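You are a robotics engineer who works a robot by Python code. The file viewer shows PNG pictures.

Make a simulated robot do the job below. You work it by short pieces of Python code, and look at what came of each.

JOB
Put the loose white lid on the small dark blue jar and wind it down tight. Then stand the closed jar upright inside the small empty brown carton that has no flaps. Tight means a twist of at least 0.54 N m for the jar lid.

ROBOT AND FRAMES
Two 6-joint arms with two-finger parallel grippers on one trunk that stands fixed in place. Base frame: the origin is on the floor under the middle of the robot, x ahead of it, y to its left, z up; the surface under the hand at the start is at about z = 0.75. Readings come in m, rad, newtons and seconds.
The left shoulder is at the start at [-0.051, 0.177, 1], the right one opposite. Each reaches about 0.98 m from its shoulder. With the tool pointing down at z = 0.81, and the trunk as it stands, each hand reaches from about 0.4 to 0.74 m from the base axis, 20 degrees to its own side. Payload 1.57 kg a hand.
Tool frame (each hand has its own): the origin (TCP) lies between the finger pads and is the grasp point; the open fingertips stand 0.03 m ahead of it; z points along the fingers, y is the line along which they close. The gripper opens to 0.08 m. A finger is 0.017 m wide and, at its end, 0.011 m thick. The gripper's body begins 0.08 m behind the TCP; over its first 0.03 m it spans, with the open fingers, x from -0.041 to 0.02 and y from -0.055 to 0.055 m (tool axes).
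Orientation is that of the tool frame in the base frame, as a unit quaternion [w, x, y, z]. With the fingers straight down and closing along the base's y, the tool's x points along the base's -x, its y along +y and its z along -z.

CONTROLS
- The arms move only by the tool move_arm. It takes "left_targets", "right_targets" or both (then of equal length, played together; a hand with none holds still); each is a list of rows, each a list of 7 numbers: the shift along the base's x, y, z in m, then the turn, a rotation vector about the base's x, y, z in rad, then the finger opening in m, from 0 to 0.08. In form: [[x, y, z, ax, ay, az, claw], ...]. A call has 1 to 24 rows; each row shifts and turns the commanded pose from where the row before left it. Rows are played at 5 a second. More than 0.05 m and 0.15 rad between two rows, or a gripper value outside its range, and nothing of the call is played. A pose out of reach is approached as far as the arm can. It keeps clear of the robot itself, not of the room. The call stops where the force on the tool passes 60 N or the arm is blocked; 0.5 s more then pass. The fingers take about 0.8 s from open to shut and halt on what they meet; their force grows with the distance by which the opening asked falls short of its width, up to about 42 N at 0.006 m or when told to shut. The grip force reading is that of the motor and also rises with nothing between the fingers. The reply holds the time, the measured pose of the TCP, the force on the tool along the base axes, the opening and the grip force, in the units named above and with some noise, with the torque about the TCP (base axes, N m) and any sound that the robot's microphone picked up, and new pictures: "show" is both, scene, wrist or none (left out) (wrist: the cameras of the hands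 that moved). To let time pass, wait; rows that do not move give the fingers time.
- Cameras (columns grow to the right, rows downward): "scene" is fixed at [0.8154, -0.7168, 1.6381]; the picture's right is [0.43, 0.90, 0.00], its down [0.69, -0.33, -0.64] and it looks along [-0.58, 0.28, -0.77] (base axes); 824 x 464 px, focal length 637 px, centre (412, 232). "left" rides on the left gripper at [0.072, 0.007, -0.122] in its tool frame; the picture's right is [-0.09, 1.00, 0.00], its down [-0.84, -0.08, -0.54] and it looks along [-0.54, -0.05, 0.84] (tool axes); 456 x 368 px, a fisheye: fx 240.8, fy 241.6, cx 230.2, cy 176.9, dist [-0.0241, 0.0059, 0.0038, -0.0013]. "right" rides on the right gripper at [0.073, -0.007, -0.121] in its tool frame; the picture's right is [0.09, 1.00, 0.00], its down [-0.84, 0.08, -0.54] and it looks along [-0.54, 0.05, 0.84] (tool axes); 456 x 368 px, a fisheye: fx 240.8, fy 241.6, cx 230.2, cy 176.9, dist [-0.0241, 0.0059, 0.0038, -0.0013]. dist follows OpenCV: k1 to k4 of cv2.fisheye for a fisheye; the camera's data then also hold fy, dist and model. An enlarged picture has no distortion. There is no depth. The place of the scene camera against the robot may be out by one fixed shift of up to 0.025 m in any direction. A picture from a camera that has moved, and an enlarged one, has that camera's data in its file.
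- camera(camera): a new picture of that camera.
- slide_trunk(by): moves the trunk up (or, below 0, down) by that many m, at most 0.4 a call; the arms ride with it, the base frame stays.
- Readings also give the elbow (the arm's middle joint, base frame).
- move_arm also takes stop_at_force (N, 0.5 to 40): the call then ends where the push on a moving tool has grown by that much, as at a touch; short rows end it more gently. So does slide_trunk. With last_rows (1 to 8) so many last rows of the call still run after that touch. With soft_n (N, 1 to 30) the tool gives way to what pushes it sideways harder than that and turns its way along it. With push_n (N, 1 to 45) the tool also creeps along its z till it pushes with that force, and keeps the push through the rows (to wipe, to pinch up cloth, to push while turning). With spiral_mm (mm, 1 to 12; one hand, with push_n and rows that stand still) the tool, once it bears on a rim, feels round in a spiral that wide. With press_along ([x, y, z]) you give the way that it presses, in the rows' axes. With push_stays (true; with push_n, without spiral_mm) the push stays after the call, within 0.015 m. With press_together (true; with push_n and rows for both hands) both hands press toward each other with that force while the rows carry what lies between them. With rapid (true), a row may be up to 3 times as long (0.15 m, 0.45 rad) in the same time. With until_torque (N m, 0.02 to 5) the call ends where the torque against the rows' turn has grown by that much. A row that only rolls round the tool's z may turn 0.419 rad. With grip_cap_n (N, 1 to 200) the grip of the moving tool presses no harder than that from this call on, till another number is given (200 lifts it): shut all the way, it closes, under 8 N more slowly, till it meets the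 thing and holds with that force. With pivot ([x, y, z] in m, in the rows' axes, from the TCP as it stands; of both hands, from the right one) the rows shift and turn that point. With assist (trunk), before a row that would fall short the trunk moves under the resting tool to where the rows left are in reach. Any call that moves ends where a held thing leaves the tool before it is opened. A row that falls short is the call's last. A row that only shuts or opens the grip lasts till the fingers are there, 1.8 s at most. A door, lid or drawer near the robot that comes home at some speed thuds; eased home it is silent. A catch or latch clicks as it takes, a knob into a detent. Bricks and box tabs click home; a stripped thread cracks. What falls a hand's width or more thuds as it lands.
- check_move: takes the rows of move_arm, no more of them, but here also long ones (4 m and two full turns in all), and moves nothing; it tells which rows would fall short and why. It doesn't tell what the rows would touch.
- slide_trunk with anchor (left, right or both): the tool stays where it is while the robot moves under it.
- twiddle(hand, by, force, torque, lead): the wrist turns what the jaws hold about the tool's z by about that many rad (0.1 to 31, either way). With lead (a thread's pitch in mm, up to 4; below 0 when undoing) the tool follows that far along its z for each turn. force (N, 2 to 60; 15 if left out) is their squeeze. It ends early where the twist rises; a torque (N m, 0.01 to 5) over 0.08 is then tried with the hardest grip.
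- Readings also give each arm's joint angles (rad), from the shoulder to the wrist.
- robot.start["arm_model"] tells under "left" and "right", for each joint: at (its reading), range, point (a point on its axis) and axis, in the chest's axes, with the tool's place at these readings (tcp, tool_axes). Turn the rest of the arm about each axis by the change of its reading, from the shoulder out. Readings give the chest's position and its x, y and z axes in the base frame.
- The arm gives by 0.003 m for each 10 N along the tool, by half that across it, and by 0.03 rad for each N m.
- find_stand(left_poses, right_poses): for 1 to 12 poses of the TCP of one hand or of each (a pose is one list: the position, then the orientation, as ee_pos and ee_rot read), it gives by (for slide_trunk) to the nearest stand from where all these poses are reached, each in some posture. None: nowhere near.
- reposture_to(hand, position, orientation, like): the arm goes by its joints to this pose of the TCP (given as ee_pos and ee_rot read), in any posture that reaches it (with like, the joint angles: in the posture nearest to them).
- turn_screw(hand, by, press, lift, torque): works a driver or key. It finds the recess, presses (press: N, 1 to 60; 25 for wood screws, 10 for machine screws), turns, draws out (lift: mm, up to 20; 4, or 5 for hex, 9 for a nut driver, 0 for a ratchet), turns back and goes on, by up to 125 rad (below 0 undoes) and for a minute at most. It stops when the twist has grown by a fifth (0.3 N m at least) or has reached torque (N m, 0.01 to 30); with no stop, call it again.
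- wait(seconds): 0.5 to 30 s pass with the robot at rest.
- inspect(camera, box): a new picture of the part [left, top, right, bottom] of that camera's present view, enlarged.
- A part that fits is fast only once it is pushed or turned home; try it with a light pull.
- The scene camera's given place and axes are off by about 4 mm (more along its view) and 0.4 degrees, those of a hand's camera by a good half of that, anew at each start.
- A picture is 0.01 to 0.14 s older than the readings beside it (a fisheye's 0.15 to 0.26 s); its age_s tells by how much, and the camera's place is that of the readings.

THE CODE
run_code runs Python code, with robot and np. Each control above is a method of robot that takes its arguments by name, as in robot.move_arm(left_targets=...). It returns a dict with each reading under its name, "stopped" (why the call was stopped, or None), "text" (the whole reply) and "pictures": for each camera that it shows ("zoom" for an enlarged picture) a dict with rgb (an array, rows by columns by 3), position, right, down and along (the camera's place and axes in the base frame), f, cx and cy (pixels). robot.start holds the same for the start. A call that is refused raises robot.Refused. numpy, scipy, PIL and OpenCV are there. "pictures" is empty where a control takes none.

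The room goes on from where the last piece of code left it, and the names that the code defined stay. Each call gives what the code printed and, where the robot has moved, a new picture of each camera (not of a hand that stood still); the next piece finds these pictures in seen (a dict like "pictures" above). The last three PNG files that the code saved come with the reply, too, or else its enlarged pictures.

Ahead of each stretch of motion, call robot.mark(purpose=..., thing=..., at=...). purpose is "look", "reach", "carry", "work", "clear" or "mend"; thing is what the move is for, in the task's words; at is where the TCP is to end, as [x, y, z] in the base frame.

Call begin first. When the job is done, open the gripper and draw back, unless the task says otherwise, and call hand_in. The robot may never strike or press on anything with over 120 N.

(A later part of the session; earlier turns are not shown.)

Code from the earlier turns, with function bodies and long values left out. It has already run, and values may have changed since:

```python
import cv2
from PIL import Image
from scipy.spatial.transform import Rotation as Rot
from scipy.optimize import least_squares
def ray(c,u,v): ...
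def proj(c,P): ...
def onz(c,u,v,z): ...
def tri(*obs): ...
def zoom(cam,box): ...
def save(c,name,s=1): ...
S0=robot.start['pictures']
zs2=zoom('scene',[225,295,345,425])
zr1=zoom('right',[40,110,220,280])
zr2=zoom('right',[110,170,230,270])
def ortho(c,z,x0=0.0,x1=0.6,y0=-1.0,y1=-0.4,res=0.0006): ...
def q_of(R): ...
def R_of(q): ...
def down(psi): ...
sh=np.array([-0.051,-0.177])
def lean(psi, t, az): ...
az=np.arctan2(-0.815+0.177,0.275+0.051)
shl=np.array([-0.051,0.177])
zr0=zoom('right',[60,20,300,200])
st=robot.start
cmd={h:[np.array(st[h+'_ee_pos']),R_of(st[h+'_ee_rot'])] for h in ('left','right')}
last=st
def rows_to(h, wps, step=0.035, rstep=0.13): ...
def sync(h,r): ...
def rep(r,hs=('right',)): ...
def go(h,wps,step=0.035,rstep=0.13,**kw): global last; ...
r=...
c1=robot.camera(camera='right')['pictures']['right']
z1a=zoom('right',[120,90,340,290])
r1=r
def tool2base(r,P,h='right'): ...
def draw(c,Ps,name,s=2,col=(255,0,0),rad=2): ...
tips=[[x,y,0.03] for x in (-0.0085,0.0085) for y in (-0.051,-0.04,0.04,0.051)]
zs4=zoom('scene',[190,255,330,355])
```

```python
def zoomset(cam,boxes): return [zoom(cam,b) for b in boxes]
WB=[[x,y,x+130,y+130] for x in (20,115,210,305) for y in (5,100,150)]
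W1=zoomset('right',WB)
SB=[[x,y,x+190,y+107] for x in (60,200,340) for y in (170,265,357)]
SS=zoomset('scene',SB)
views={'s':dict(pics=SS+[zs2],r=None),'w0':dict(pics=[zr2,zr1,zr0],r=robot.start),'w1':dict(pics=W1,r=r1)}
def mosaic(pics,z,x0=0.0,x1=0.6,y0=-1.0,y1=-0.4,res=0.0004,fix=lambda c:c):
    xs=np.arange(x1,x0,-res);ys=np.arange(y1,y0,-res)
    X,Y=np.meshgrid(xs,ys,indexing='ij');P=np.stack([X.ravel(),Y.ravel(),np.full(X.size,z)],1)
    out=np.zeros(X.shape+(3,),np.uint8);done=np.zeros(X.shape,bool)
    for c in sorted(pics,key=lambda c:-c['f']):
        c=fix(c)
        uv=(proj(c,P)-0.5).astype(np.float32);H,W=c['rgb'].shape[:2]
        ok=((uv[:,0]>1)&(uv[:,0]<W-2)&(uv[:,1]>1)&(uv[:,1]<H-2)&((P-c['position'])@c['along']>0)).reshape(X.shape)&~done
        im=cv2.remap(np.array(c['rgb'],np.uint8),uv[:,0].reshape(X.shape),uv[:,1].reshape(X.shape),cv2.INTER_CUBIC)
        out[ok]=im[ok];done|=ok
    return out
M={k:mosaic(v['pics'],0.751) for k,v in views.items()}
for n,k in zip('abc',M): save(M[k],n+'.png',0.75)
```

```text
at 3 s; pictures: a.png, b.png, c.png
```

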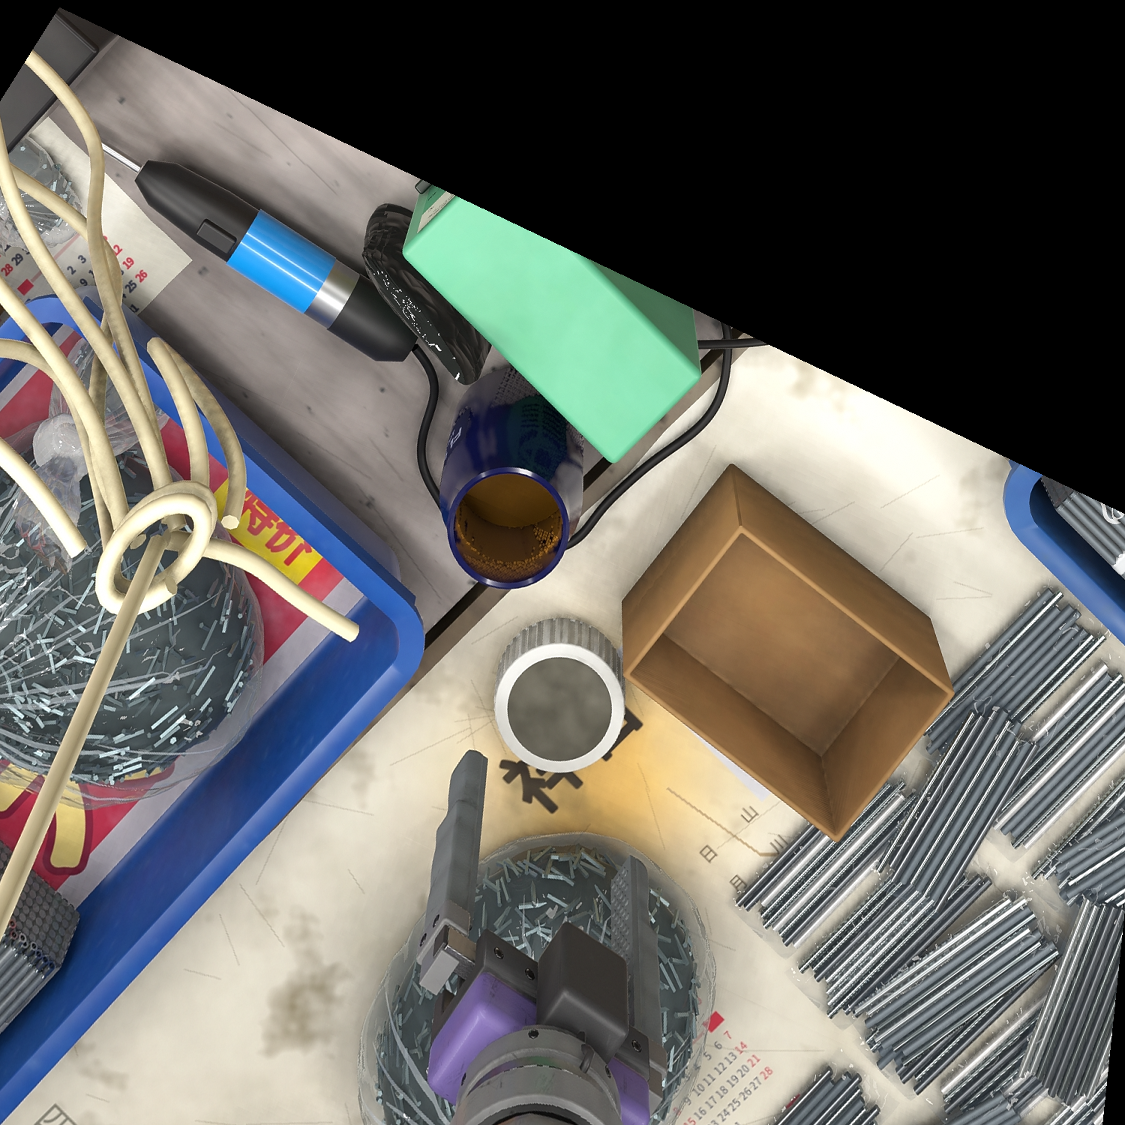

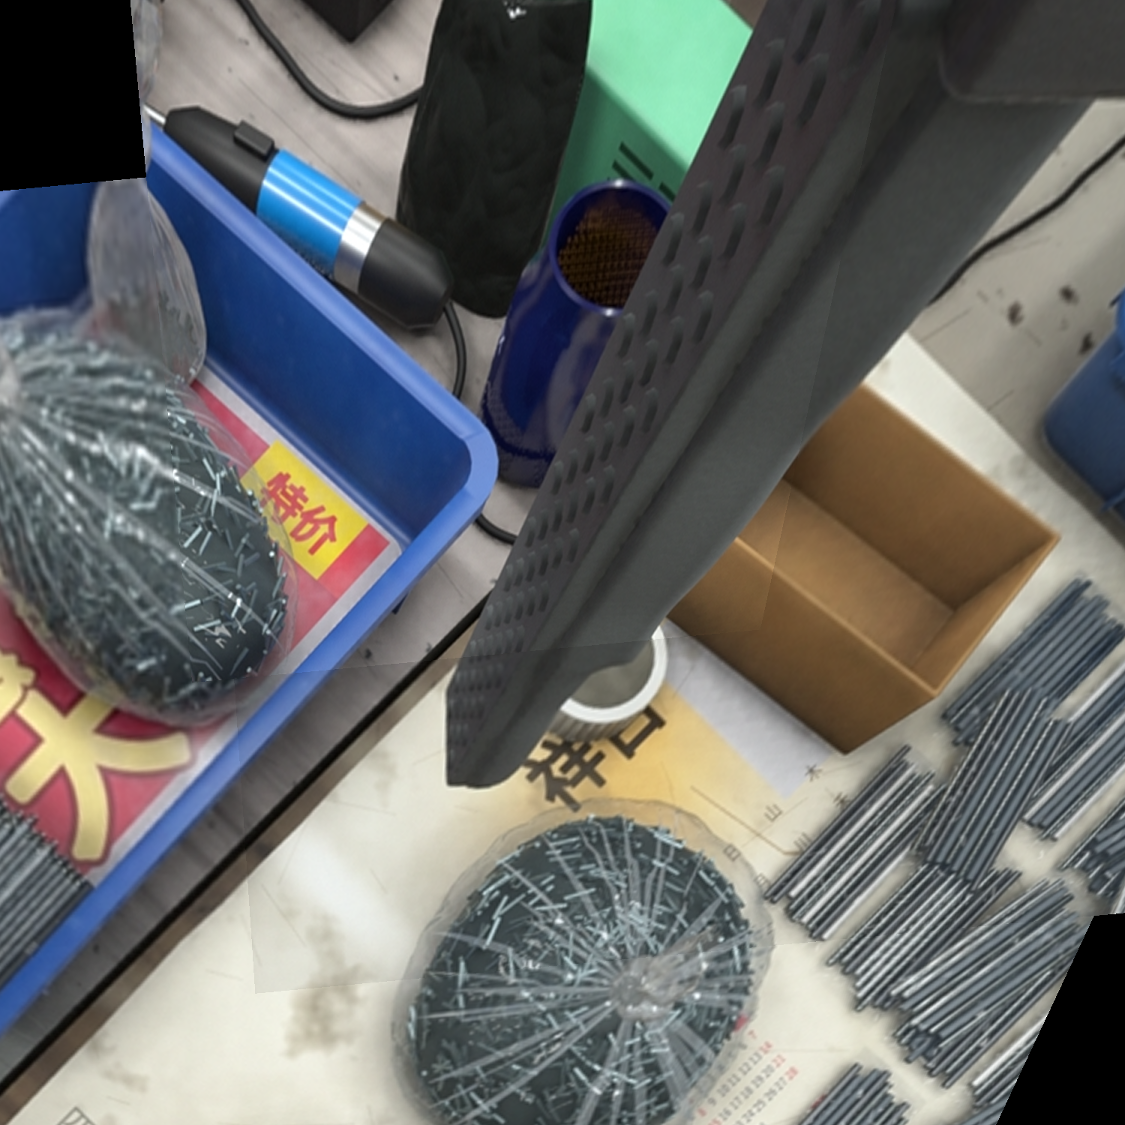

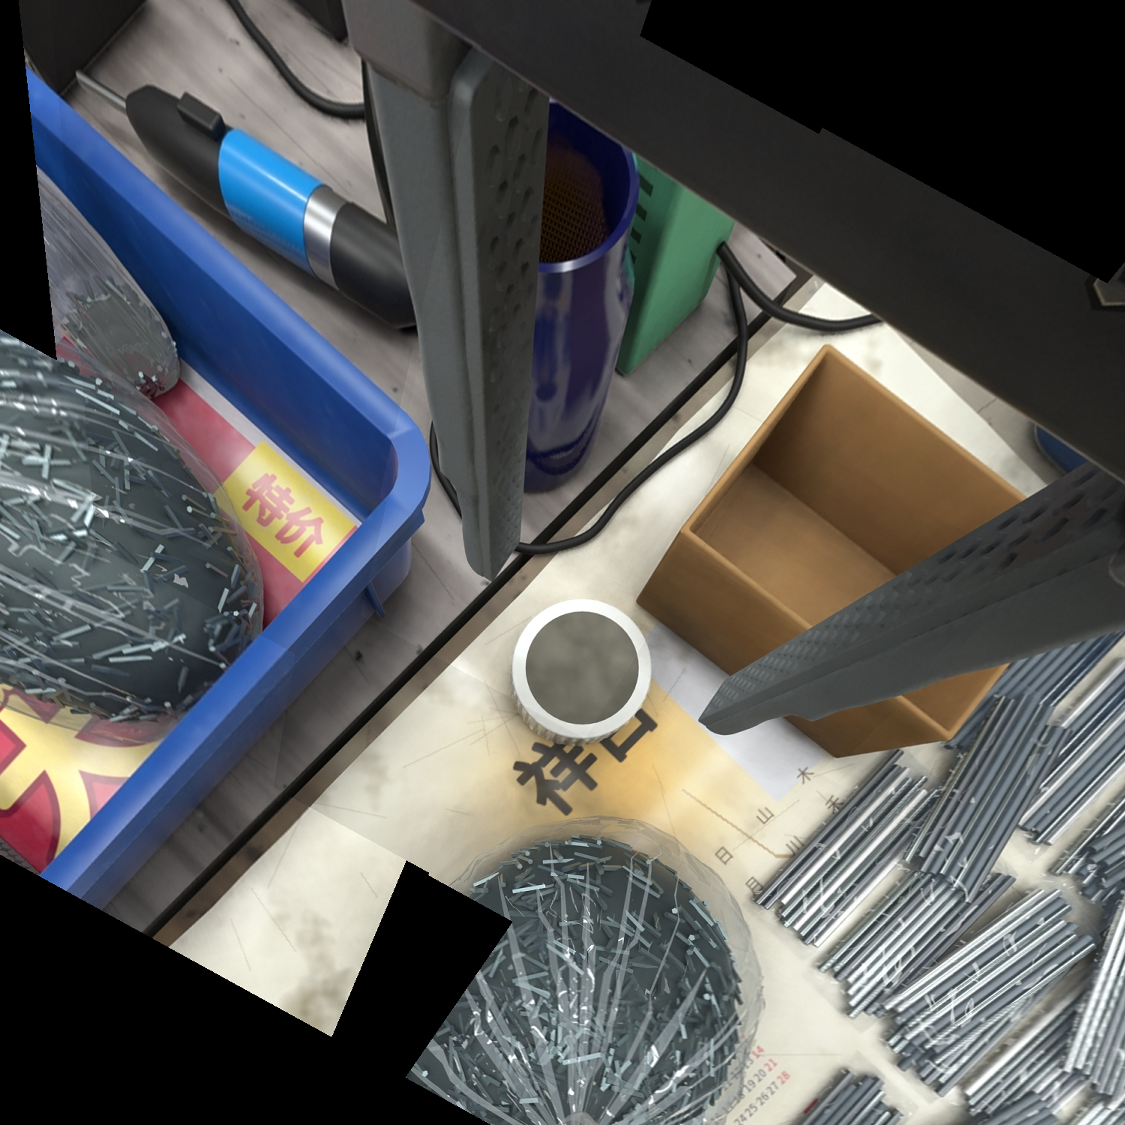

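```python
def m2w(col,row,s=0.75,z=0.751): return np.array([0.6-row/s*0.0004,-0.4-col/s*0.0004,z])
def gray(im):
    g=cv2.cvtColor(im,cv2.COLOR_RGB2GRAY).astype(np.float32);return cv2.GaussianBlur(g,(0,0),1.5)-cv2.GaussianBlur(g,(0,0),8)
G={k:gray(v) for k,v in M.items()}
def match(a,b,pt,guess,h=18,sr=12):
    c,rw=int(round(pt[0]/0.75)),int(round(pt[1]/0.75));gc,gr=int(c+guess[0]/0.75),int(rw+guess[1]/0.75)
    T=G[a][rw-h:rw+h+1,c-h:c+h+1];S=G[b][gr-h-sr:gr+h+sr+1,gc-h-sr:gc+h+sr+1]
    R=cv2.matchTemplate(S,T,cv2.TM_CCOEFF_NORMED);_,mx,_,(i,j)=cv2.minMaxLoc(R)
    di=dj=0
    if 0<i<R.shape[1]-1 and 0<j<R.shape[0]-1:
        di=0.5*(R[j,i-1]-R[j,i+1])/(R[j,i-1]-2*R[j,i]+R[j,i+1]);dj=0.5*(R[j-1,i]-R[j+1,i])/(R[j-1,i]-2*R[j,i]+R[j+1,i])
    else: mx=0
    return m2w(c,rw,1),m2w(gc-sr+i+di,gr-sr+j+dj,1),mx
def camdir(k,P):
    c=views[k]['pics'][0];d=P-c['position'];d/=np.linalg.norm(d);return np.array([d@c['right'],d@c['down'],d@c['along']])
def pixdir(c,u,v):
    d=ray(c,u,v)[1];return np.array([d@c['right'],d@c['down'],d@c['along']])
obs={}
flat={'ri':(709,853),'shan':(750,814),'char':(535,792),'kou':(640,727),'cal':(750,1065),'tejia':(290,540),'line':(672,790),'spot':(315,412),'rods':(840,1085),'stain':(305,1000),'rods2':(770,915),'rods3':(1020,905)}
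for n,pt in flat.items():
    for k,g in (('w0',(23,-2)),('w1',(14,2))):
        a,b,mx=match('s',k,pt,g);print(n,k,round(mx,2),(b-a)*1000)
        if mx>0.55: obs.setdefault(n,{})['s']=camdir('s',a);obs[n][k]=camdir(k,b)
man={'cA':{'s':(836,840),'w0':(934,695),'w1':(950,738)},'cB':{'s':(955,694),'w0':(1061,537)},'cC':{'s':(624,678),'w1':(686,530)},
     'cD':{'s':(742,527),'w1':(828,345)},'cCb':{'s':(622,602),'w1':(637,601)},'cAb':{'w0':(847,753),'w1':(837,757)},'yel':{'s':(299,586),'w0':(319,578),'w1':(306,582)}}
for n,d in man.items(): obs[n]={k:camdir(k,m2w(*p)) for k,p in d.items()}
def circ(im,c0,r0,a0=0,a1=360,sign=1,sr=6,ch=None):
    g=(cv2.cvtColor(im,cv2.COLOR_RGB2GRAY) if ch is None else ch(im.astype(np.float32))).astype(np.float32);g=cv2.GaussianBlur(g,(0,0),0.8)
    pts=[]
    for a in np.radians(np.arange(a0,a1,3)):
        rs=np.arange(r0-sr,r0+sr,0.25);u=(c0[0]+rs*np.cos(a)).astype(np.float32);v=(c0[1]+rs*np.sin(a)).astype(np.float32)
        p=cv2.remap(g,u[None],v[None],cv2.INTER_CUBIC)[0];d=np.gradient(p);d=np.abs(d) if sign==0 else d*sign;i=np.argmax(d);pts.append((u[i],v[i]))
    pts=np.array(pts);f=least_squares(lambda x:np.hypot(*(pts-x[:2]).T)-x[2],[c0[0],c0[1],r0],loss='cauchy',f_scale=0.5)
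    return f.x,np.median(np.abs(f.fun)),pts
ls,e1,_=circ(M['s'],(559/0.75,708/0.75),52/0.75);lw,e2,_=circ(M['w1'],(582/0.75,667/0.75),57/0.75);print(ls,e1,lw,e2)
obs['lid']={'s':camdir('s',m2w(ls[0],ls[1],1)),'w1':camdir('w1',m2w(lw[0],lw[1],1))}
save(np.hstack([M['s'][590:830,560:800],M['w0'][210:450,690:930],M['w1'][130:370,630:870]]),'a.png',2)
zt1=zoom('right',[135,110,195,170]);zt2=zoom('right',[265,120,325,180]);save(np.hstack([zt1['rgb'],zt2['rgb']]),'b.png',1.3)
zs5=zoom('scene',[205,262,305,318]);save(zs5,'c.png',1.5)
```

```text
ri w0 0.78 [  0.4916 -12.6147   0.    ]
ri w1 0.97 [-0.9473 -8.3022  0.    ]
shan w0 0.95 [  0.8136 -12.73     0.    ]
shan w1 0.99 [-0.6917 -8.3869  0.    ]
char w0 0.98 [  0.4998 -12.3634   0.    ]
char w1 0.97 [-1.0461 -7.6096  0.    ]
kou w0 0.97 [  0.9575 -12.2586   0.    ]
kou w1 0.99 [-0.3843 -7.8567  0.    ]
cal w0 0.95 [ -0.0991 -13.3608   0.    ]
cal w1 0.97 [-2.3703 -9.04    0.    ]
tejia w0 0.89 [  5.6474 -12.8648   0.    ]
tejia w1 0 [ 4.  -4.8  0. ]
line w0 0.95 [  0.8482 -12.4817   0.    ]
line w1 0.96 [-0.7153 -8.1054  0.    ]
spot w0 0 [ -3.6 -14.4   0. ]
spot w1 0.31 [-3.6687 -9.1277  0.    ]
rods w0 0.76 [  0.7516 -14.039    0.    ]
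rods w1 0 [ -1.6 -12.    0. ]
stain w0 0.96 [ -0.524  -12.1874   0.    ]
stain w1 0.69 [-1.8328 -6.7646  0.    ]
rods2 w0 0.78 [  4.8256 -15.5781   0.    ]
rods2 w1 0.71 [  0.3085 -10.9025   0.    ]
rods3 w0 0.6 [  5.6001 -13.2062   0.    ]
rods3 w1 0 [  0. -12.   0.]
[745.6792 945.1192  69.4566] 0.14922120154560048 [775.7746 890.0823  75.3725] 0.1562215828050526
at 3 s; pictures: a.png, b.png, c.png
```

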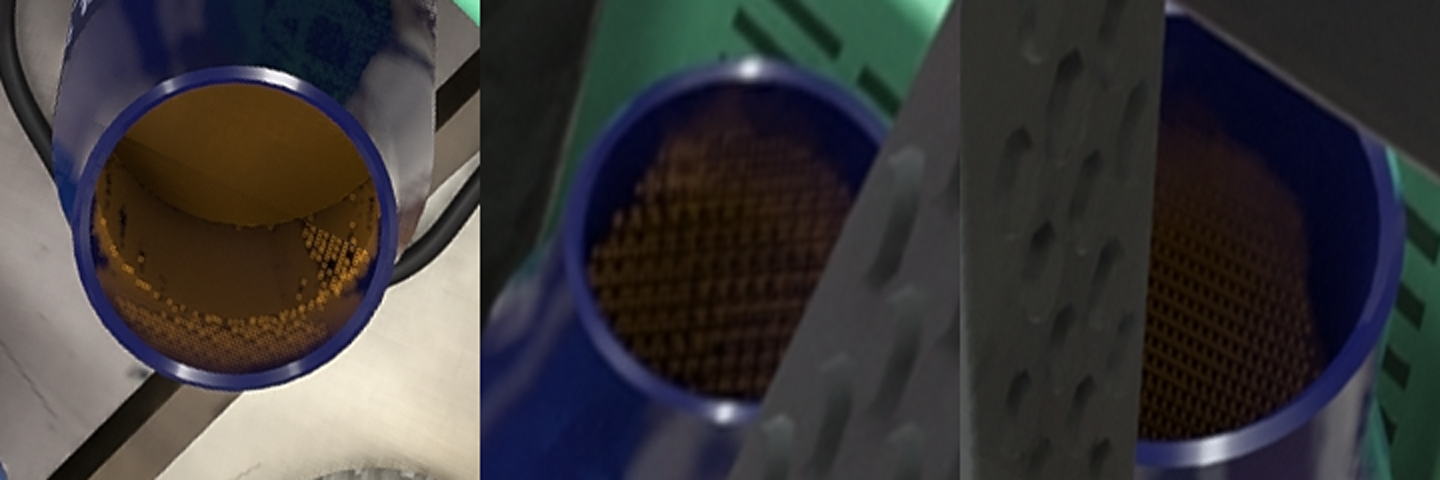

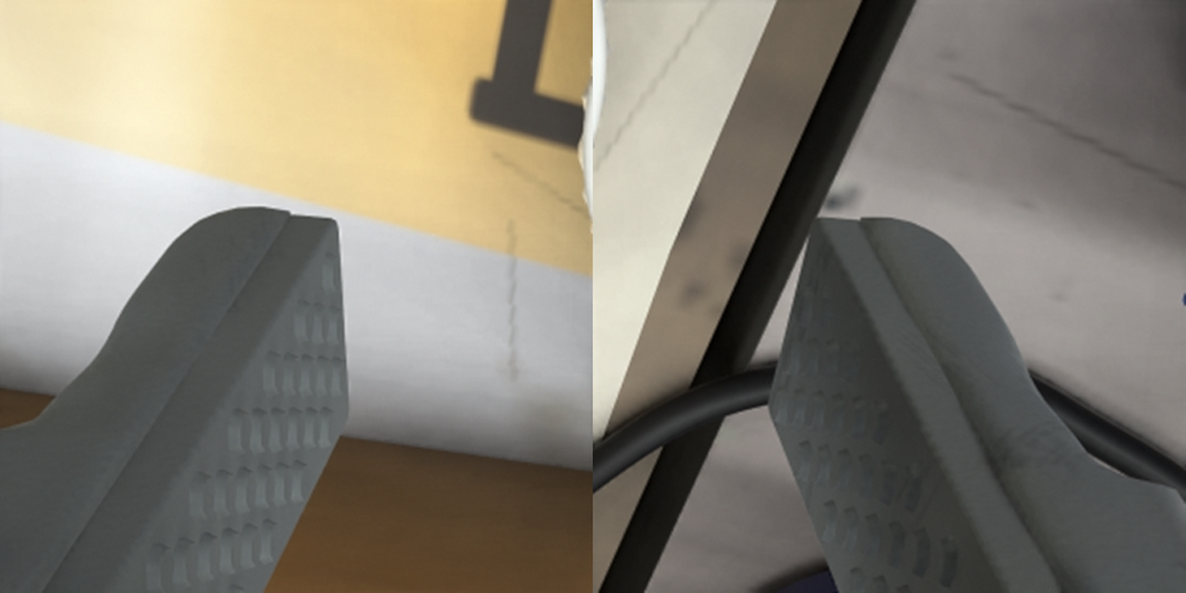

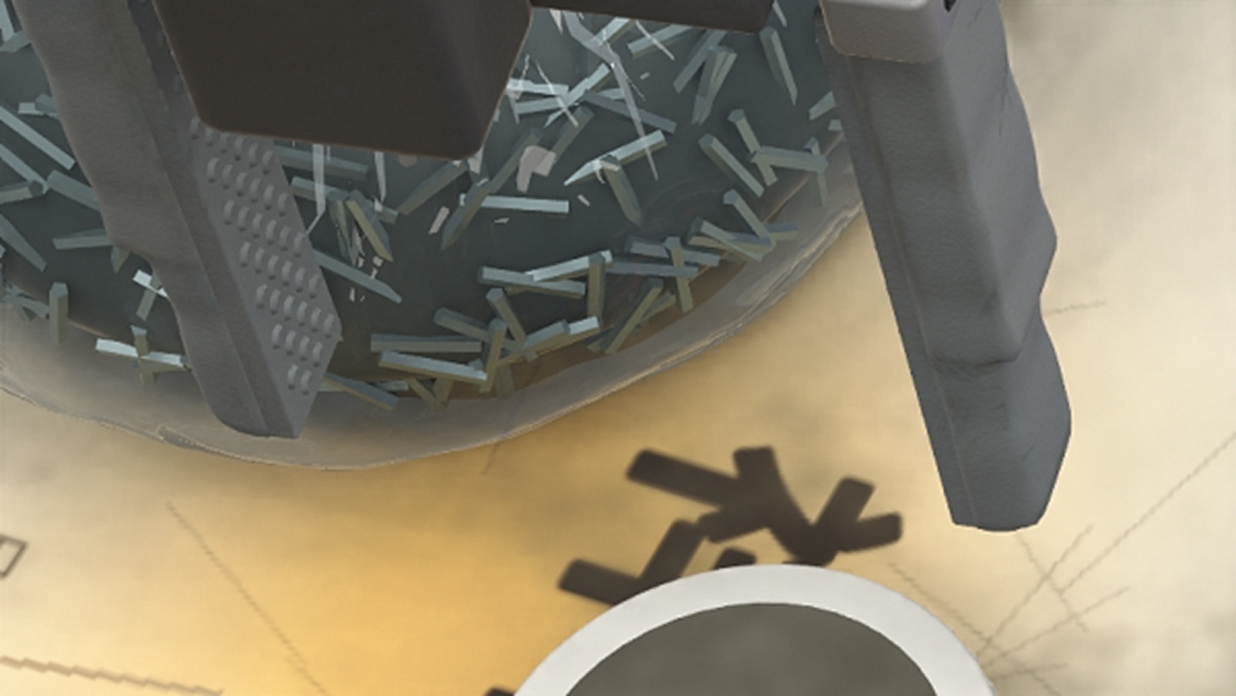

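```python
for n in ('rods2','rods3','rods'): obs.pop(n,None)
obs['stain'].pop('w1',None)
planar=['ri','shan','char','kou','cal','line','stain']
fing=[('w1',(1,-1),pixdir(zt1,337/1.3,220/1.3),r1),('w1',(-1,-1),pixdir(zt1,349/1.3,417/1.3),r1),('w1',(1,1),pixdir(zt2,221/1.3,218/1.3),r1),('w1',(-1,1),pixdir(zt2,176/1.3,412/1.3),r1),
      ('s',(-1,-1),pixdir(zs5,299/1.5,438/1.5),r1),('s',(1,-1),pixdir(zs5,342/1.5,333/1.5),r1),('s',(-1,1),pixdir(zs5,953/1.5,525/1.5),r1)]
A8=np.radians(np.arange(0,360,45))
circs={'jar':[('s',camdir('s',m2w(560+117.25+81*np.cos(a),590+114.25+81*np.sin(a),1))) for a in A8]
  +[('w0',camdir('w0',m2w(690+(u-480)/2,210+v/2,1))) for u,v in [(564,240),(579,310),(640,392),(720,424),(750,57),(680,68),(600,130),(850,95),(890,140)]]
  +[('w1',camdir('w1',m2w(630+(u-960)/2,130+v/2,1))) for u,v in [(1150,466),(1250,449),(1340,388),(1400,270),(1403,200)]],
  'lid':[('s',camdir('s',m2w(ls[0]+ls[2]*np.cos(a),ls[1]+ls[2]*np.sin(a),1))) for a in A8]+[('w1',camdir('w1',m2w(lw[0]+lw[2]*np.cos(a),lw[1]+lw[2]*np.sin(a),1))) for a in A8]}
obs.pop('lid',None)
def axes(c):
    B=np.stack([c['right'],c['down'],c['along']],1);u,s,vt=np.linalg.svd(B);return u@vt
def corr(c,x):
    B=axes(c);d=dict(c);d['position']=c['position']+B@x[:3];B2=B@Rot.from_rotvec(x[3:6]).as_matrix();d['right'],d['down'],d['along']=B2.T;return d
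def BA(cinit):
    names=list(obs);cn=list(circs);P0=[]
    for n in names:
        A=np.zeros((3,3));b=np.zeros(3)
        for k,d in obs[n].items():
            c=views[k]['pics'][0];dd=axes(c)@d;Mx=np.eye(3)-np.outer(dd,dd);A+=Mx;b+=Mx@c['position']
        P0+=list(np.linalg.solve(A,b))
    x0=np.r_[np.zeros(12),0.0085,0.0425,0.03,0.751,np.concatenate([cinit[n] for n in cn]),P0];o=16+4*len(cn)
    def f(x):
        C={k:corr(v['pics'][0],x[:6] if k=='s' else x[6:12]) for k,v in views.items()};Bs={k:axes(c) for k,c in C.items()}
        res=list(x[:3]/0.012)+list(x[3:6]/0.006)+list(x[6:9]/0.002)+list(x[9:12]/0.004)+[(x[12]-0.0085)/0.001,(x[13]-0.042)/0.003,(x[14]-0.03)/0.001]
        def e(k,P,d,s):
            q=Bs[k].T@(P-C[k]['position']);L=np.linalg.norm(q);return list((q/L-d/np.linalg.norm(d))*L/s)
        for i,n in enumerate(names):
            P=x[o+3*i:o+3*i+3]
            for k,d in obs[n].items(): res+=e(k,P,d,0.0002 if n in planar else 0.0005)
            if n in planar: res.append((P[2]-x[15])/0.0002)
        for k,(a,b),d,rr in fing: res+=e(k,tool2base(rr,[a*x[12],b*x[13],x[14]])[0],d,0.0003)
        for i,n in enumerate(cn):
            cc=x[16+4*i:20+4*i]
            for k,d in circs[n]:
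                dd=Bs[k]@d;p=C[k]['position']+dd*(cc[2]-C[k]['position'][2])/dd[2];res.append((np.linalg.norm(p[:2]-cc[:2])-cc[3])/0.0003)
        return np.array(res)
    s=least_squares(f,x0,loss='soft_l1',x_scale=0.001);x=s.x;sd=np.sqrt(np.diag(np.linalg.inv(s.jac.T@s.jac)))
    print('rms',np.sqrt(np.mean(s.fun**2)),'scene',x[:6],'wrist',x[6:12],'finger',x[12:15],'table',x[15],sd[15])
    out={}
    for i,n in enumerate(cn): out[n]=x[16+4*i:20+4*i];print(n,out[n],sd[16+4*i:20+4*i])
    for i,n in enumerate(names):
        out[n]=x[o+3*i:o+3*i+3]
        if n not in planar: print(n,out[n])
    return x[:6],x[6:12],out
xs_,xw_,est=BA({'jar':[0.37,-0.68,0.843,0.029],'lid':[0.235,-0.705,0.772,0.027]})
lo,e,_=circ(M['w1'],lw[:2],69/0.75,a0=-30,a1=60,sign=-1);print(lo, 'outer r',69/0.75/lw[2]*est['lid'][3])
```

```text
rms 0.5797362156588428 scene [-0.007   0.0097  0.0023  0.0036 -0.0006 -0.0035] wrist [ 0.0005  0.0012  0.0061 -0.0003  0.0034  0.001 ] finger [0.008  0.0407 0.0297] table 0.7493626379172694 0.0011506934824173966
jar [ 0.3731 -0.6837  0.8417  0.0289] [0.0004 0.0004 0.0011 0.0001]
lid [ 0.2403 -0.7068  0.7718  0.0269] [0.0002 0.0002 0.0011 0.0001]
tejia [ 0.3167 -0.5641  0.7537]
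cA [ 0.2008 -0.8446  0.8087]
cB [ 0.2737 -0.9029  0.8086]
cC [ 0.2815 -0.74    0.8105]
cD [ 0.3556 -0.7975  0.8084]
cCb [ 0.2824 -0.7395  0.7499]
cAb [ 0.2005 -0.8448  0.7504]
yel [ 0.2918 -0.5669  0.7523]
[775.0782 890.4766  92.9936] outer r 0.03289144843820757
at 3 s; pictures: none, as the robot has not moved
```

```python
def cw(k,P,z):
    c=corr(views[k]['pics'][0],xs_ if k=='s' else xw_);d=axes(c)@camdir(k,P);return c['position']+d*(z-c['position'][2])/d[2]
print('box bottom corner',cw('w1',m2w(625,375),0.749))
for z in (0.828,0.833,0.838):
    a=cw('s',m2w(612,463),z);b=cw('s',m2w(403,252),z);u=(b-a)/np.linalg.norm(b-a);print(a,b,np.cross(u,est['jar'][:3]-a)[2])
robot.mark(purpose='reach',thing='white lid',at=[0.2403,-0.7068,0.785])
r=go('right',[([0.2403,-0.7068,0.82],down(-0.6),0.08),([0.2403,-0.7068,0.795],down(-0.6),0.08),([0.2403,-0.7068,0.7855],down(-0.6),0.08)],step=0.02)
r2=r
z2a=zoom('right',[140,70,320,230]); save(z2a,'a.png',2)
print(robot.camera(camera='right')['pictures']['right']['position'], tool2base(r,[0.073,-0.007,-0.121]))
```

```text
box bottom corner [ 0.4024 -0.7334  0.749 ]
[ 0.3972 -0.7331  0.828 ] [ 0.4987 -0.6319  0.828 ] 0.051990918795519606
[ 0.3998 -0.7331  0.833 ] [ 0.5007 -0.6325  0.833 ] 0.053809211929748524
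[ 0.4024 -0.733   0.838 ] [ 0.5027 -0.6331  0.838 ] 0.05562750506397756
t 4.4 stopped None
right [0.2404, -0.7061, 0.7848] psi -0.597 z [-0.0025 -0.0013 -1.    ] F [-0.4, 0.2, 0.0] T [-0.02, 0.0, 0.01] w 0.0801 g 0.0 j [1.073, 0.817, 0.0, 2.218, 0.12, 1.506, -0.483]
[ 0.1751 -0.6717  0.9068] [[ 0.1764 -0.6707  0.9059]]
at 4 s; pictures: scene, right, a.png
```

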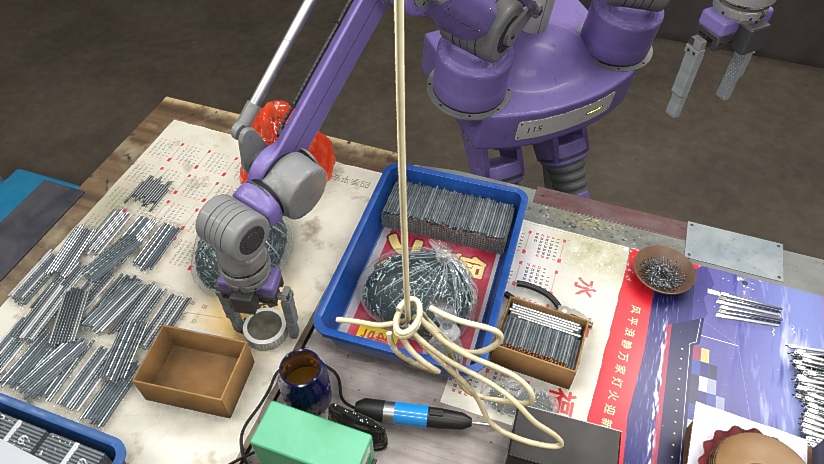

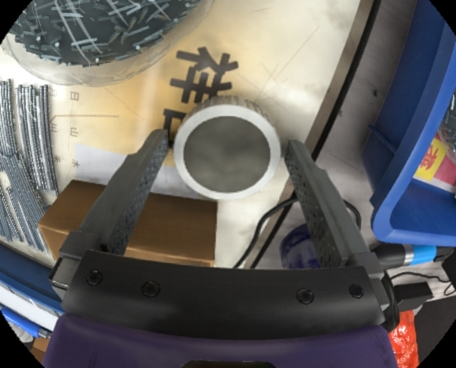

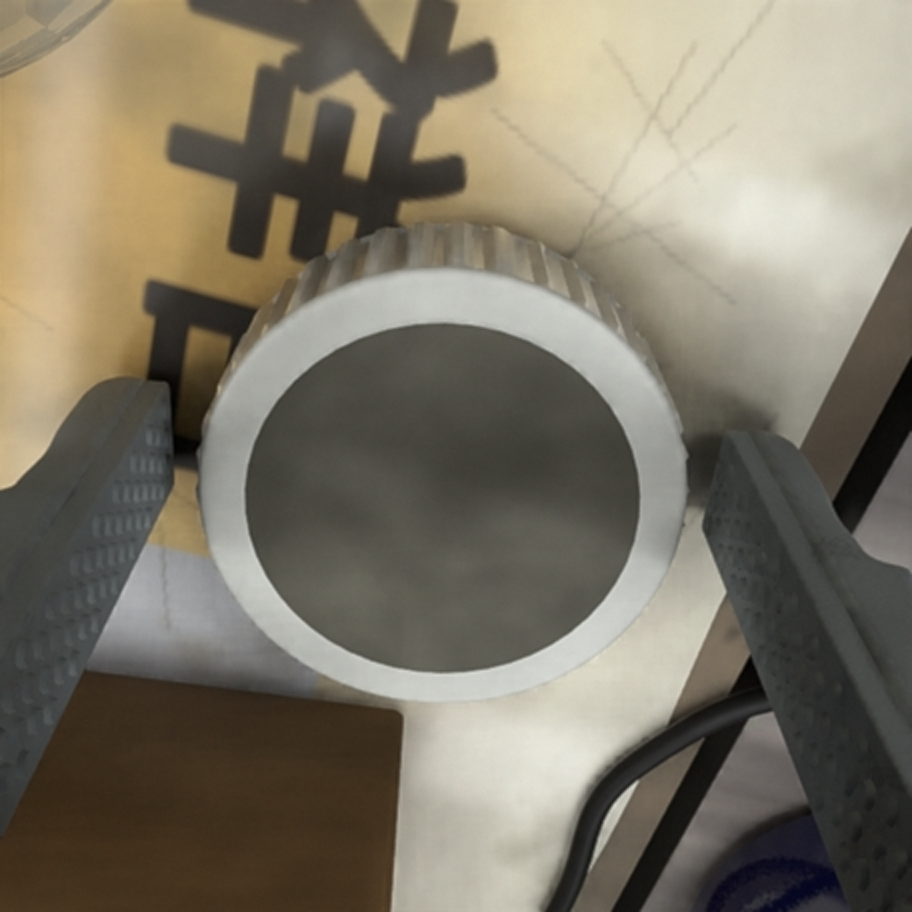

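```python
for i in range(4):
    q=robot.camera(camera='right');c=q['pictures']['right'];print(q['text'],c['position'],c['along'])
for rr,c in ((robot.start,S0['right']),(r1,z1a),(r2,z2a)):
    print(R_of(rr['right_ee_rot']).inv().apply(c['position']-np.array(rr['right_ee_pos'])))
def fitc(c,cen,rad,half=0.05,res=0.0002,name=None,**kw):
    im=mosaic([c],cen[2],cen[0]-half,cen[0]+half,cen[1]-half,cen[1]+half,res)
    x,e,pts=circ(im,(half/res,half/res),rad/res,**kw)
    if name:
        im2=im.copy()
        for p in pts: cv2.circle(im2,(int(round(p[0])),int(round(p[1]))),1,(255,0,0),-1)
        save(im2,name,1.5)
    return np.array([cen[0]+half-x[1]*res,cen[1]+half-x[0]*res,cen[2],x[2]*res]),e*res
l2,e=fitc(corr(z2a,xw_),est['lid'][:3],0.0269,sr=14);print(l2,e)
```

```text
taken [ 0.1751 -0.6717  0.9068] [ 0.4742 -0.2603 -0.841 ]
taken [ 0.1751 -0.6717  0.9068] [ 0.4742 -0.2603 -0.841 ]
taken [ 0.1751 -0.6717  0.9068] [ 0.4742 -0.2603 -0.841 ]
taken [ 0.1751 -0.6717  0.9068] [ 0.4742 -0.2603 -0.841 ]
[ 0.0729 -0.0062 -0.123 ]
[ 0.0731 -0.0067 -0.121 ]
[ 0.0735 -0.0085 -0.1219]
[ 0.24   -0.7083  0.7718  0.0271] 4.969700463740594e-05
at 4 s; pictures: none, as the robot has not moved
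```

```python
r=robot.move_arm(right_targets=[[0,0,0,0,0,0,0.0]]);rep(r);print(r['text'])
if 0.058<r['right_gripper_width']<0.072:
    robot.mark(purpose='carry',thing='white lid',at=[0.3731,-0.6837,0.865])
    r=go('right',[([0.2403,-0.7068,0.80],down(-0.6),0),([0.245,-0.705,0.86],down(-0.45),0),([0.275,-0.70,0.892],down(0.12),0),([0.3731,-0.6837,0.89],down(1.9),0)],step=0.025,rstep=0.149)
    r3=r
    z3a=zoom('right',[140,60,320,220]); save(z3a,'a.png',2)
    zs6=zoom('scene',[250,305,390,415]); save(zs6,'b.png',1.5)
```

```text
t 5.4 stopped None
right [0.2405, -0.7063, 0.7843] psi -0.597 z [-0.0025 -0.0013 -1.    ] F [0.0, -0.4, 0.1] T [0.05, 0.02, 0.02] w 0.065 g 41.7 j [1.073, 0.817, 0.0, 2.218, 0.12, 1.506, -0.483]
t: 5.4
left_ee_pos: [0.3454, -0.0567, 1.0867]
left_ee_rot: [-0.001, 0.0, 1.0, 0.001]
left_ft_force: [0.4, -0.2, 0.6]
left_mean force: [-0.01, 0.09, -0.01]
left_ft_torque: [-0.03, 0.01, 0.01]
left_gripper_width: 0.0802
left_grasp_force: 0.0
left_joint angles: [-0.586, 0.016, 0.0, 1.529, -0.075, 1.457, 0.592]
left_elbow: [-0.0001, 0.1753, 1.3397]
right_ee_pos: [0.2405, -0.7063, 0.7843]
right_ee_rot: [-0.001, 0.294, 0.956, -0.001]
right_ft_force: [0.0, -0.4, 0.1]
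right_mean force: [-0.18, -0.02, 0.05]
right_ft_torque: [0.05, 0.02, 0.02]
right_gripper_width: 0.065
right_grasp_force: 41.7
right_joint angles: [1.073, 0.817, 0.0, 2.218, 0.12, 1.506, -0.483]
right_elbow: [0.1002, -0.3948, 1.2148]
right joints allow a turn about the tool's z of: [3.491, -2.443]
trunk travel left (down, up): [-0.282, 0.046]
chest position: [-0.0809, 0.0004, 1.0036]
chest axes: [[0.9908, 0.0, -0.1357], [0.0, 1.0, 0.0], [0.1357, 0.0, 0.9908]]
t 9.9 stopped None
right [0.3739, -0.6813, 0.8882] psi 1.902 z [ 0.0028  0.0005 -1.    ] F [-0.5, -0.7, -0.2] T [0.0, 0.04, -0.01] w 0.065 g 41.7 j [0.894, 0.778, 0.0, 1.824, 0.108, 1.484, -2.798]
at 10 s; pictures: scene, right, a.png, b.png
```

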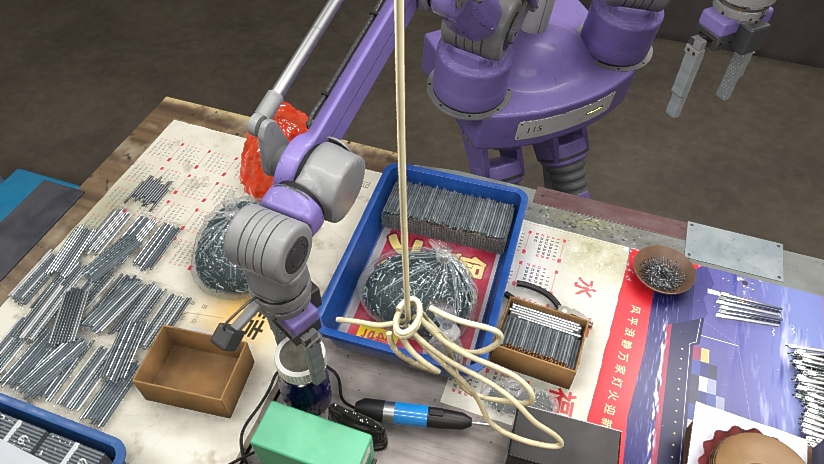

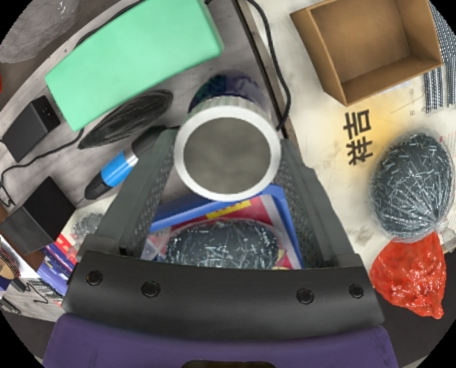

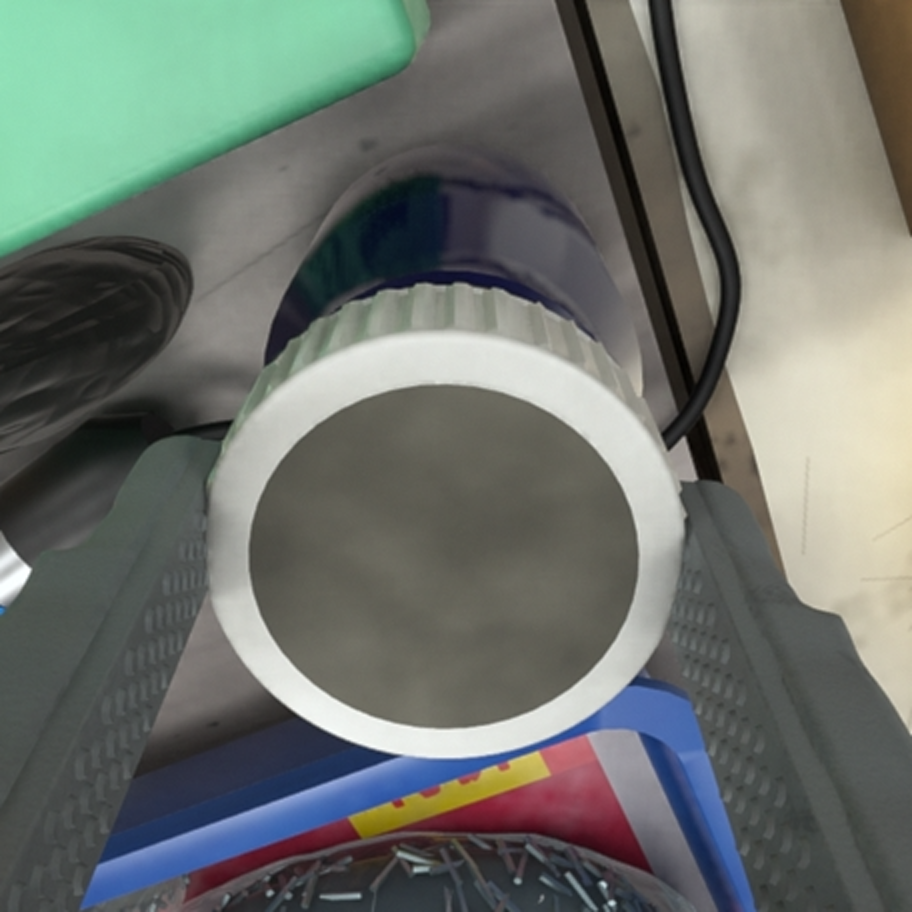

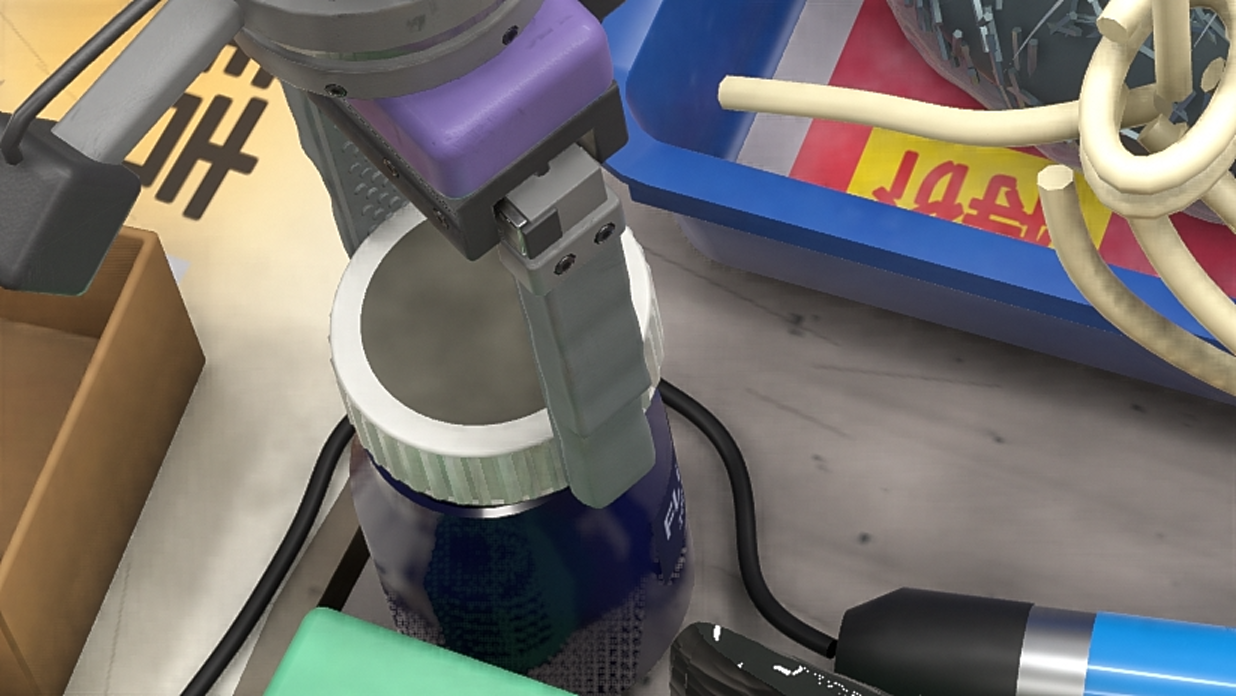

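```python
W3=zoomset('right',[[280,0,400,120],[340,0,456,120],[320,80,440,200],[180,160,300,260]])+[z3a]
views['w3']=dict(pics=W3,r=r3);views['w2']=dict(pics=[z2a],r=r2)
for k in ('w2','w3'):
    M[k]=mosaic(views[k]['pics'],0.751);G[k]=gray(M[k])
    for n in ('ri','shan','char','kou','cal','line','stain'):
        a,b,mx=match('s',k,flat[n],(14,-4),sr=20);print(n,k,round(mx,2),(b-a)*1000)
        if mx>0.85: obs[n][k]=camdir(k,b)
def addcirc(n,k,c,x,A=A8):
    for a in A:
        uv=proj(corr(c,xs_ if k=='s' else xw_),x[:3]+x[3]*np.array([np.cos(a),np.sin(a),0]))[0]
        circs.setdefault(n,[]).append((k,pixdir(c,*uv)))
addcirc('lid','w2',z2a,l2)
cen=np.array([0.3739,-0.6813,0.8757])
l3,e=fitc(corr(z3a,xw_),cen,0.0269,sr=14);print(l3,e)
l3s,e=fitc(corr(zs6,xs_),cen,0.0269,sr=14,name='b.png');print(l3s,e)
addcirc('held','w3',z3a,l3);addcirc('held','s',zs6,l3s)
xs_,xw_,est=BA({'jar':est['jar'],'lid':est['lid'],'held':l3})
print('held in tool',R_of(r3['right_ee_rot']).inv().apply(est['held'][:3]-np.array(r3['right_ee_pos'])), R_of(r3['right_ee_rot']).inv().apply(z3a['position']-np.array(r3['right_ee_pos'])))
save(M['w3'],'a.png',0.75)
```

```text
ri w2 0 [10.4  0.8  0. ]
shan w2 0 [10.4  0.8  0. ]
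char w2 0 [10.4 -0.4  0. ]
kou w2 0.51 [ 2.6153 -7.3921  0.    ]
cal w2 0 [10.4  0.8  0. ]
line w2 0.13 [ 9.4909 -1.3029  0.    ]
stain w2 0 [10.4  0.8  0. ]
ri w3 0.98 [  5.4096 -14.0816   0.    ]
shan w3 0.99 [  5.9954 -13.9588   0.    ]
char w3 0.99 [  4.2918 -12.6616   0.    ]
kou w3 0.98 [  5.6276 -12.5167   0.    ]
cal w3 0 [-5.6 -4.   0. ]
line w3 0.99 [  5.6175 -13.234    0.    ]
stain w3 0 [ 10.4 -15.2   0. ]
[ 0.3737 -0.6779  0.8757  0.0273] 0.00010167043343499813
[ 0.3732 -0.6798  0.8757  0.0269] 0.00011454239193211038
rms 0.9721510265604579 scene [-0.0076  0.0027  0.0031 -0.0039 -0.0003 -0.0042] wrist [ 0.0008  0.0012  0.0077 -0.0005  0.0012  0.0021] finger [0.008  0.0405 0.0297] table 0.7482235944764286 0.0011448291047558212
jar [ 0.3726 -0.6841  0.8415  0.0289] [0.0002 0.0003 0.0011 0.0001]
lid [ 0.2406 -0.7074  0.7714  0.0269] [0.0002 0.0002 0.0011 0.0001]
held [ 0.3744 -0.6797  0.879   0.0265] [0.0003 0.0004 0.0013 0.0002]
tejia [ 0.317  -0.5647  0.7533]
cA [ 0.201  -0.8448  0.808 ]
cB [ 0.2735 -0.9034  0.8083]
cC [ 0.2815 -0.7403  0.8101]
cD [ 0.3552 -0.7978  0.8079]
cCb [ 0.2827 -0.7399  0.7493]
cAb [ 0.201  -0.8457  0.7489]
yel [ 0.2921 -0.5677  0.7518]
held in tool [-0.0013 -0.0009  0.0092] [ 0.0719 -0.0069 -0.1221]
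at 10 s; pictures: b.png, a.png
```

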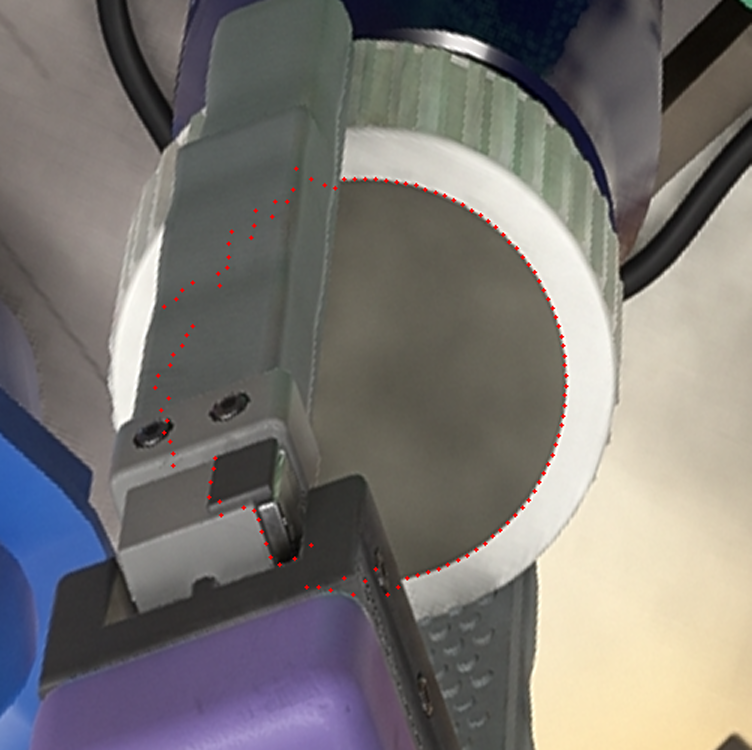

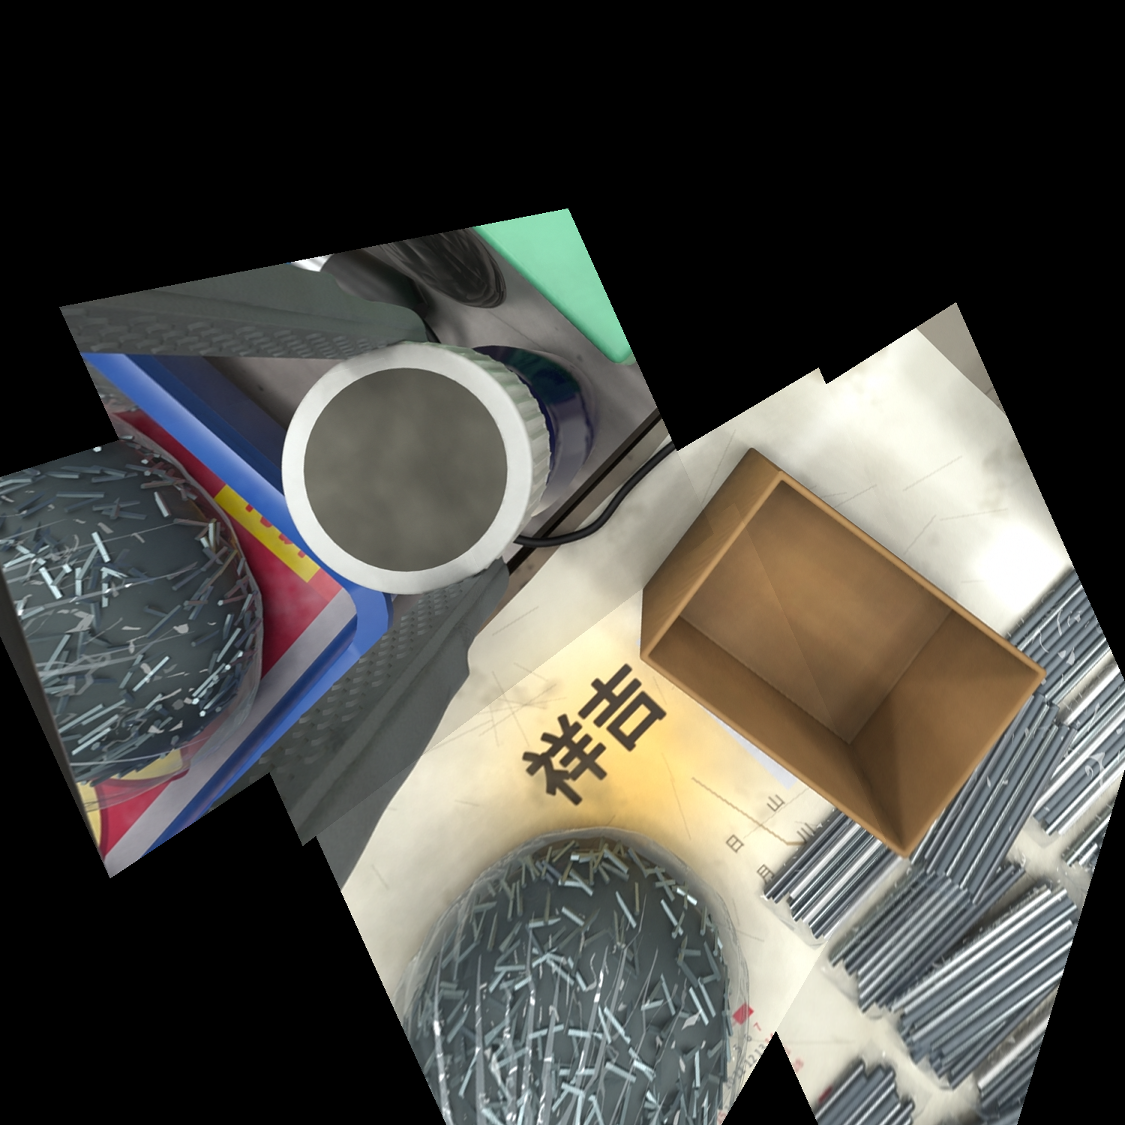

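```python
r=go('right',[([0.3729,-0.6852,0.881],down(1.9),0)],step=0.004)
def lidpos(r,name='b.png'):
    z=zoom('scene',[250,305,390,415]);p=np.array(r['right_ee_pos']);cen=p-[0,0,0.7845-est['lid'][2]]
    l,e=fitc(corr(z,xs_),cen,0.0269,sr=14);print('lid',l,e,'minus jar',(l-est['jar'])[:3]*1000,'minus tcp',(l[:2]-p[:2])*1000);save(z,name,1.5);return l
lidpos(r)
```

```text
t 11.0 stopped None
right [0.3732, -0.6836, 0.8797] psi 1.902 z [ 0. -0. -1.] F [-0.7, -0.2, -0.7] T [0.0, -0.02, -0.03] w 0.065 g 41.7 j [0.895, 0.794, 0.0, 1.841, 0.108, 1.485, -2.801]
lid [ 0.3716 -0.6824  0.8666  0.0268] 0.00012507890990039243 minus jar [-0.9942  1.6389 25.1163] minus tcp [-1.5864  1.1868]
at 11 s; pictures: scene, right, b.png
```

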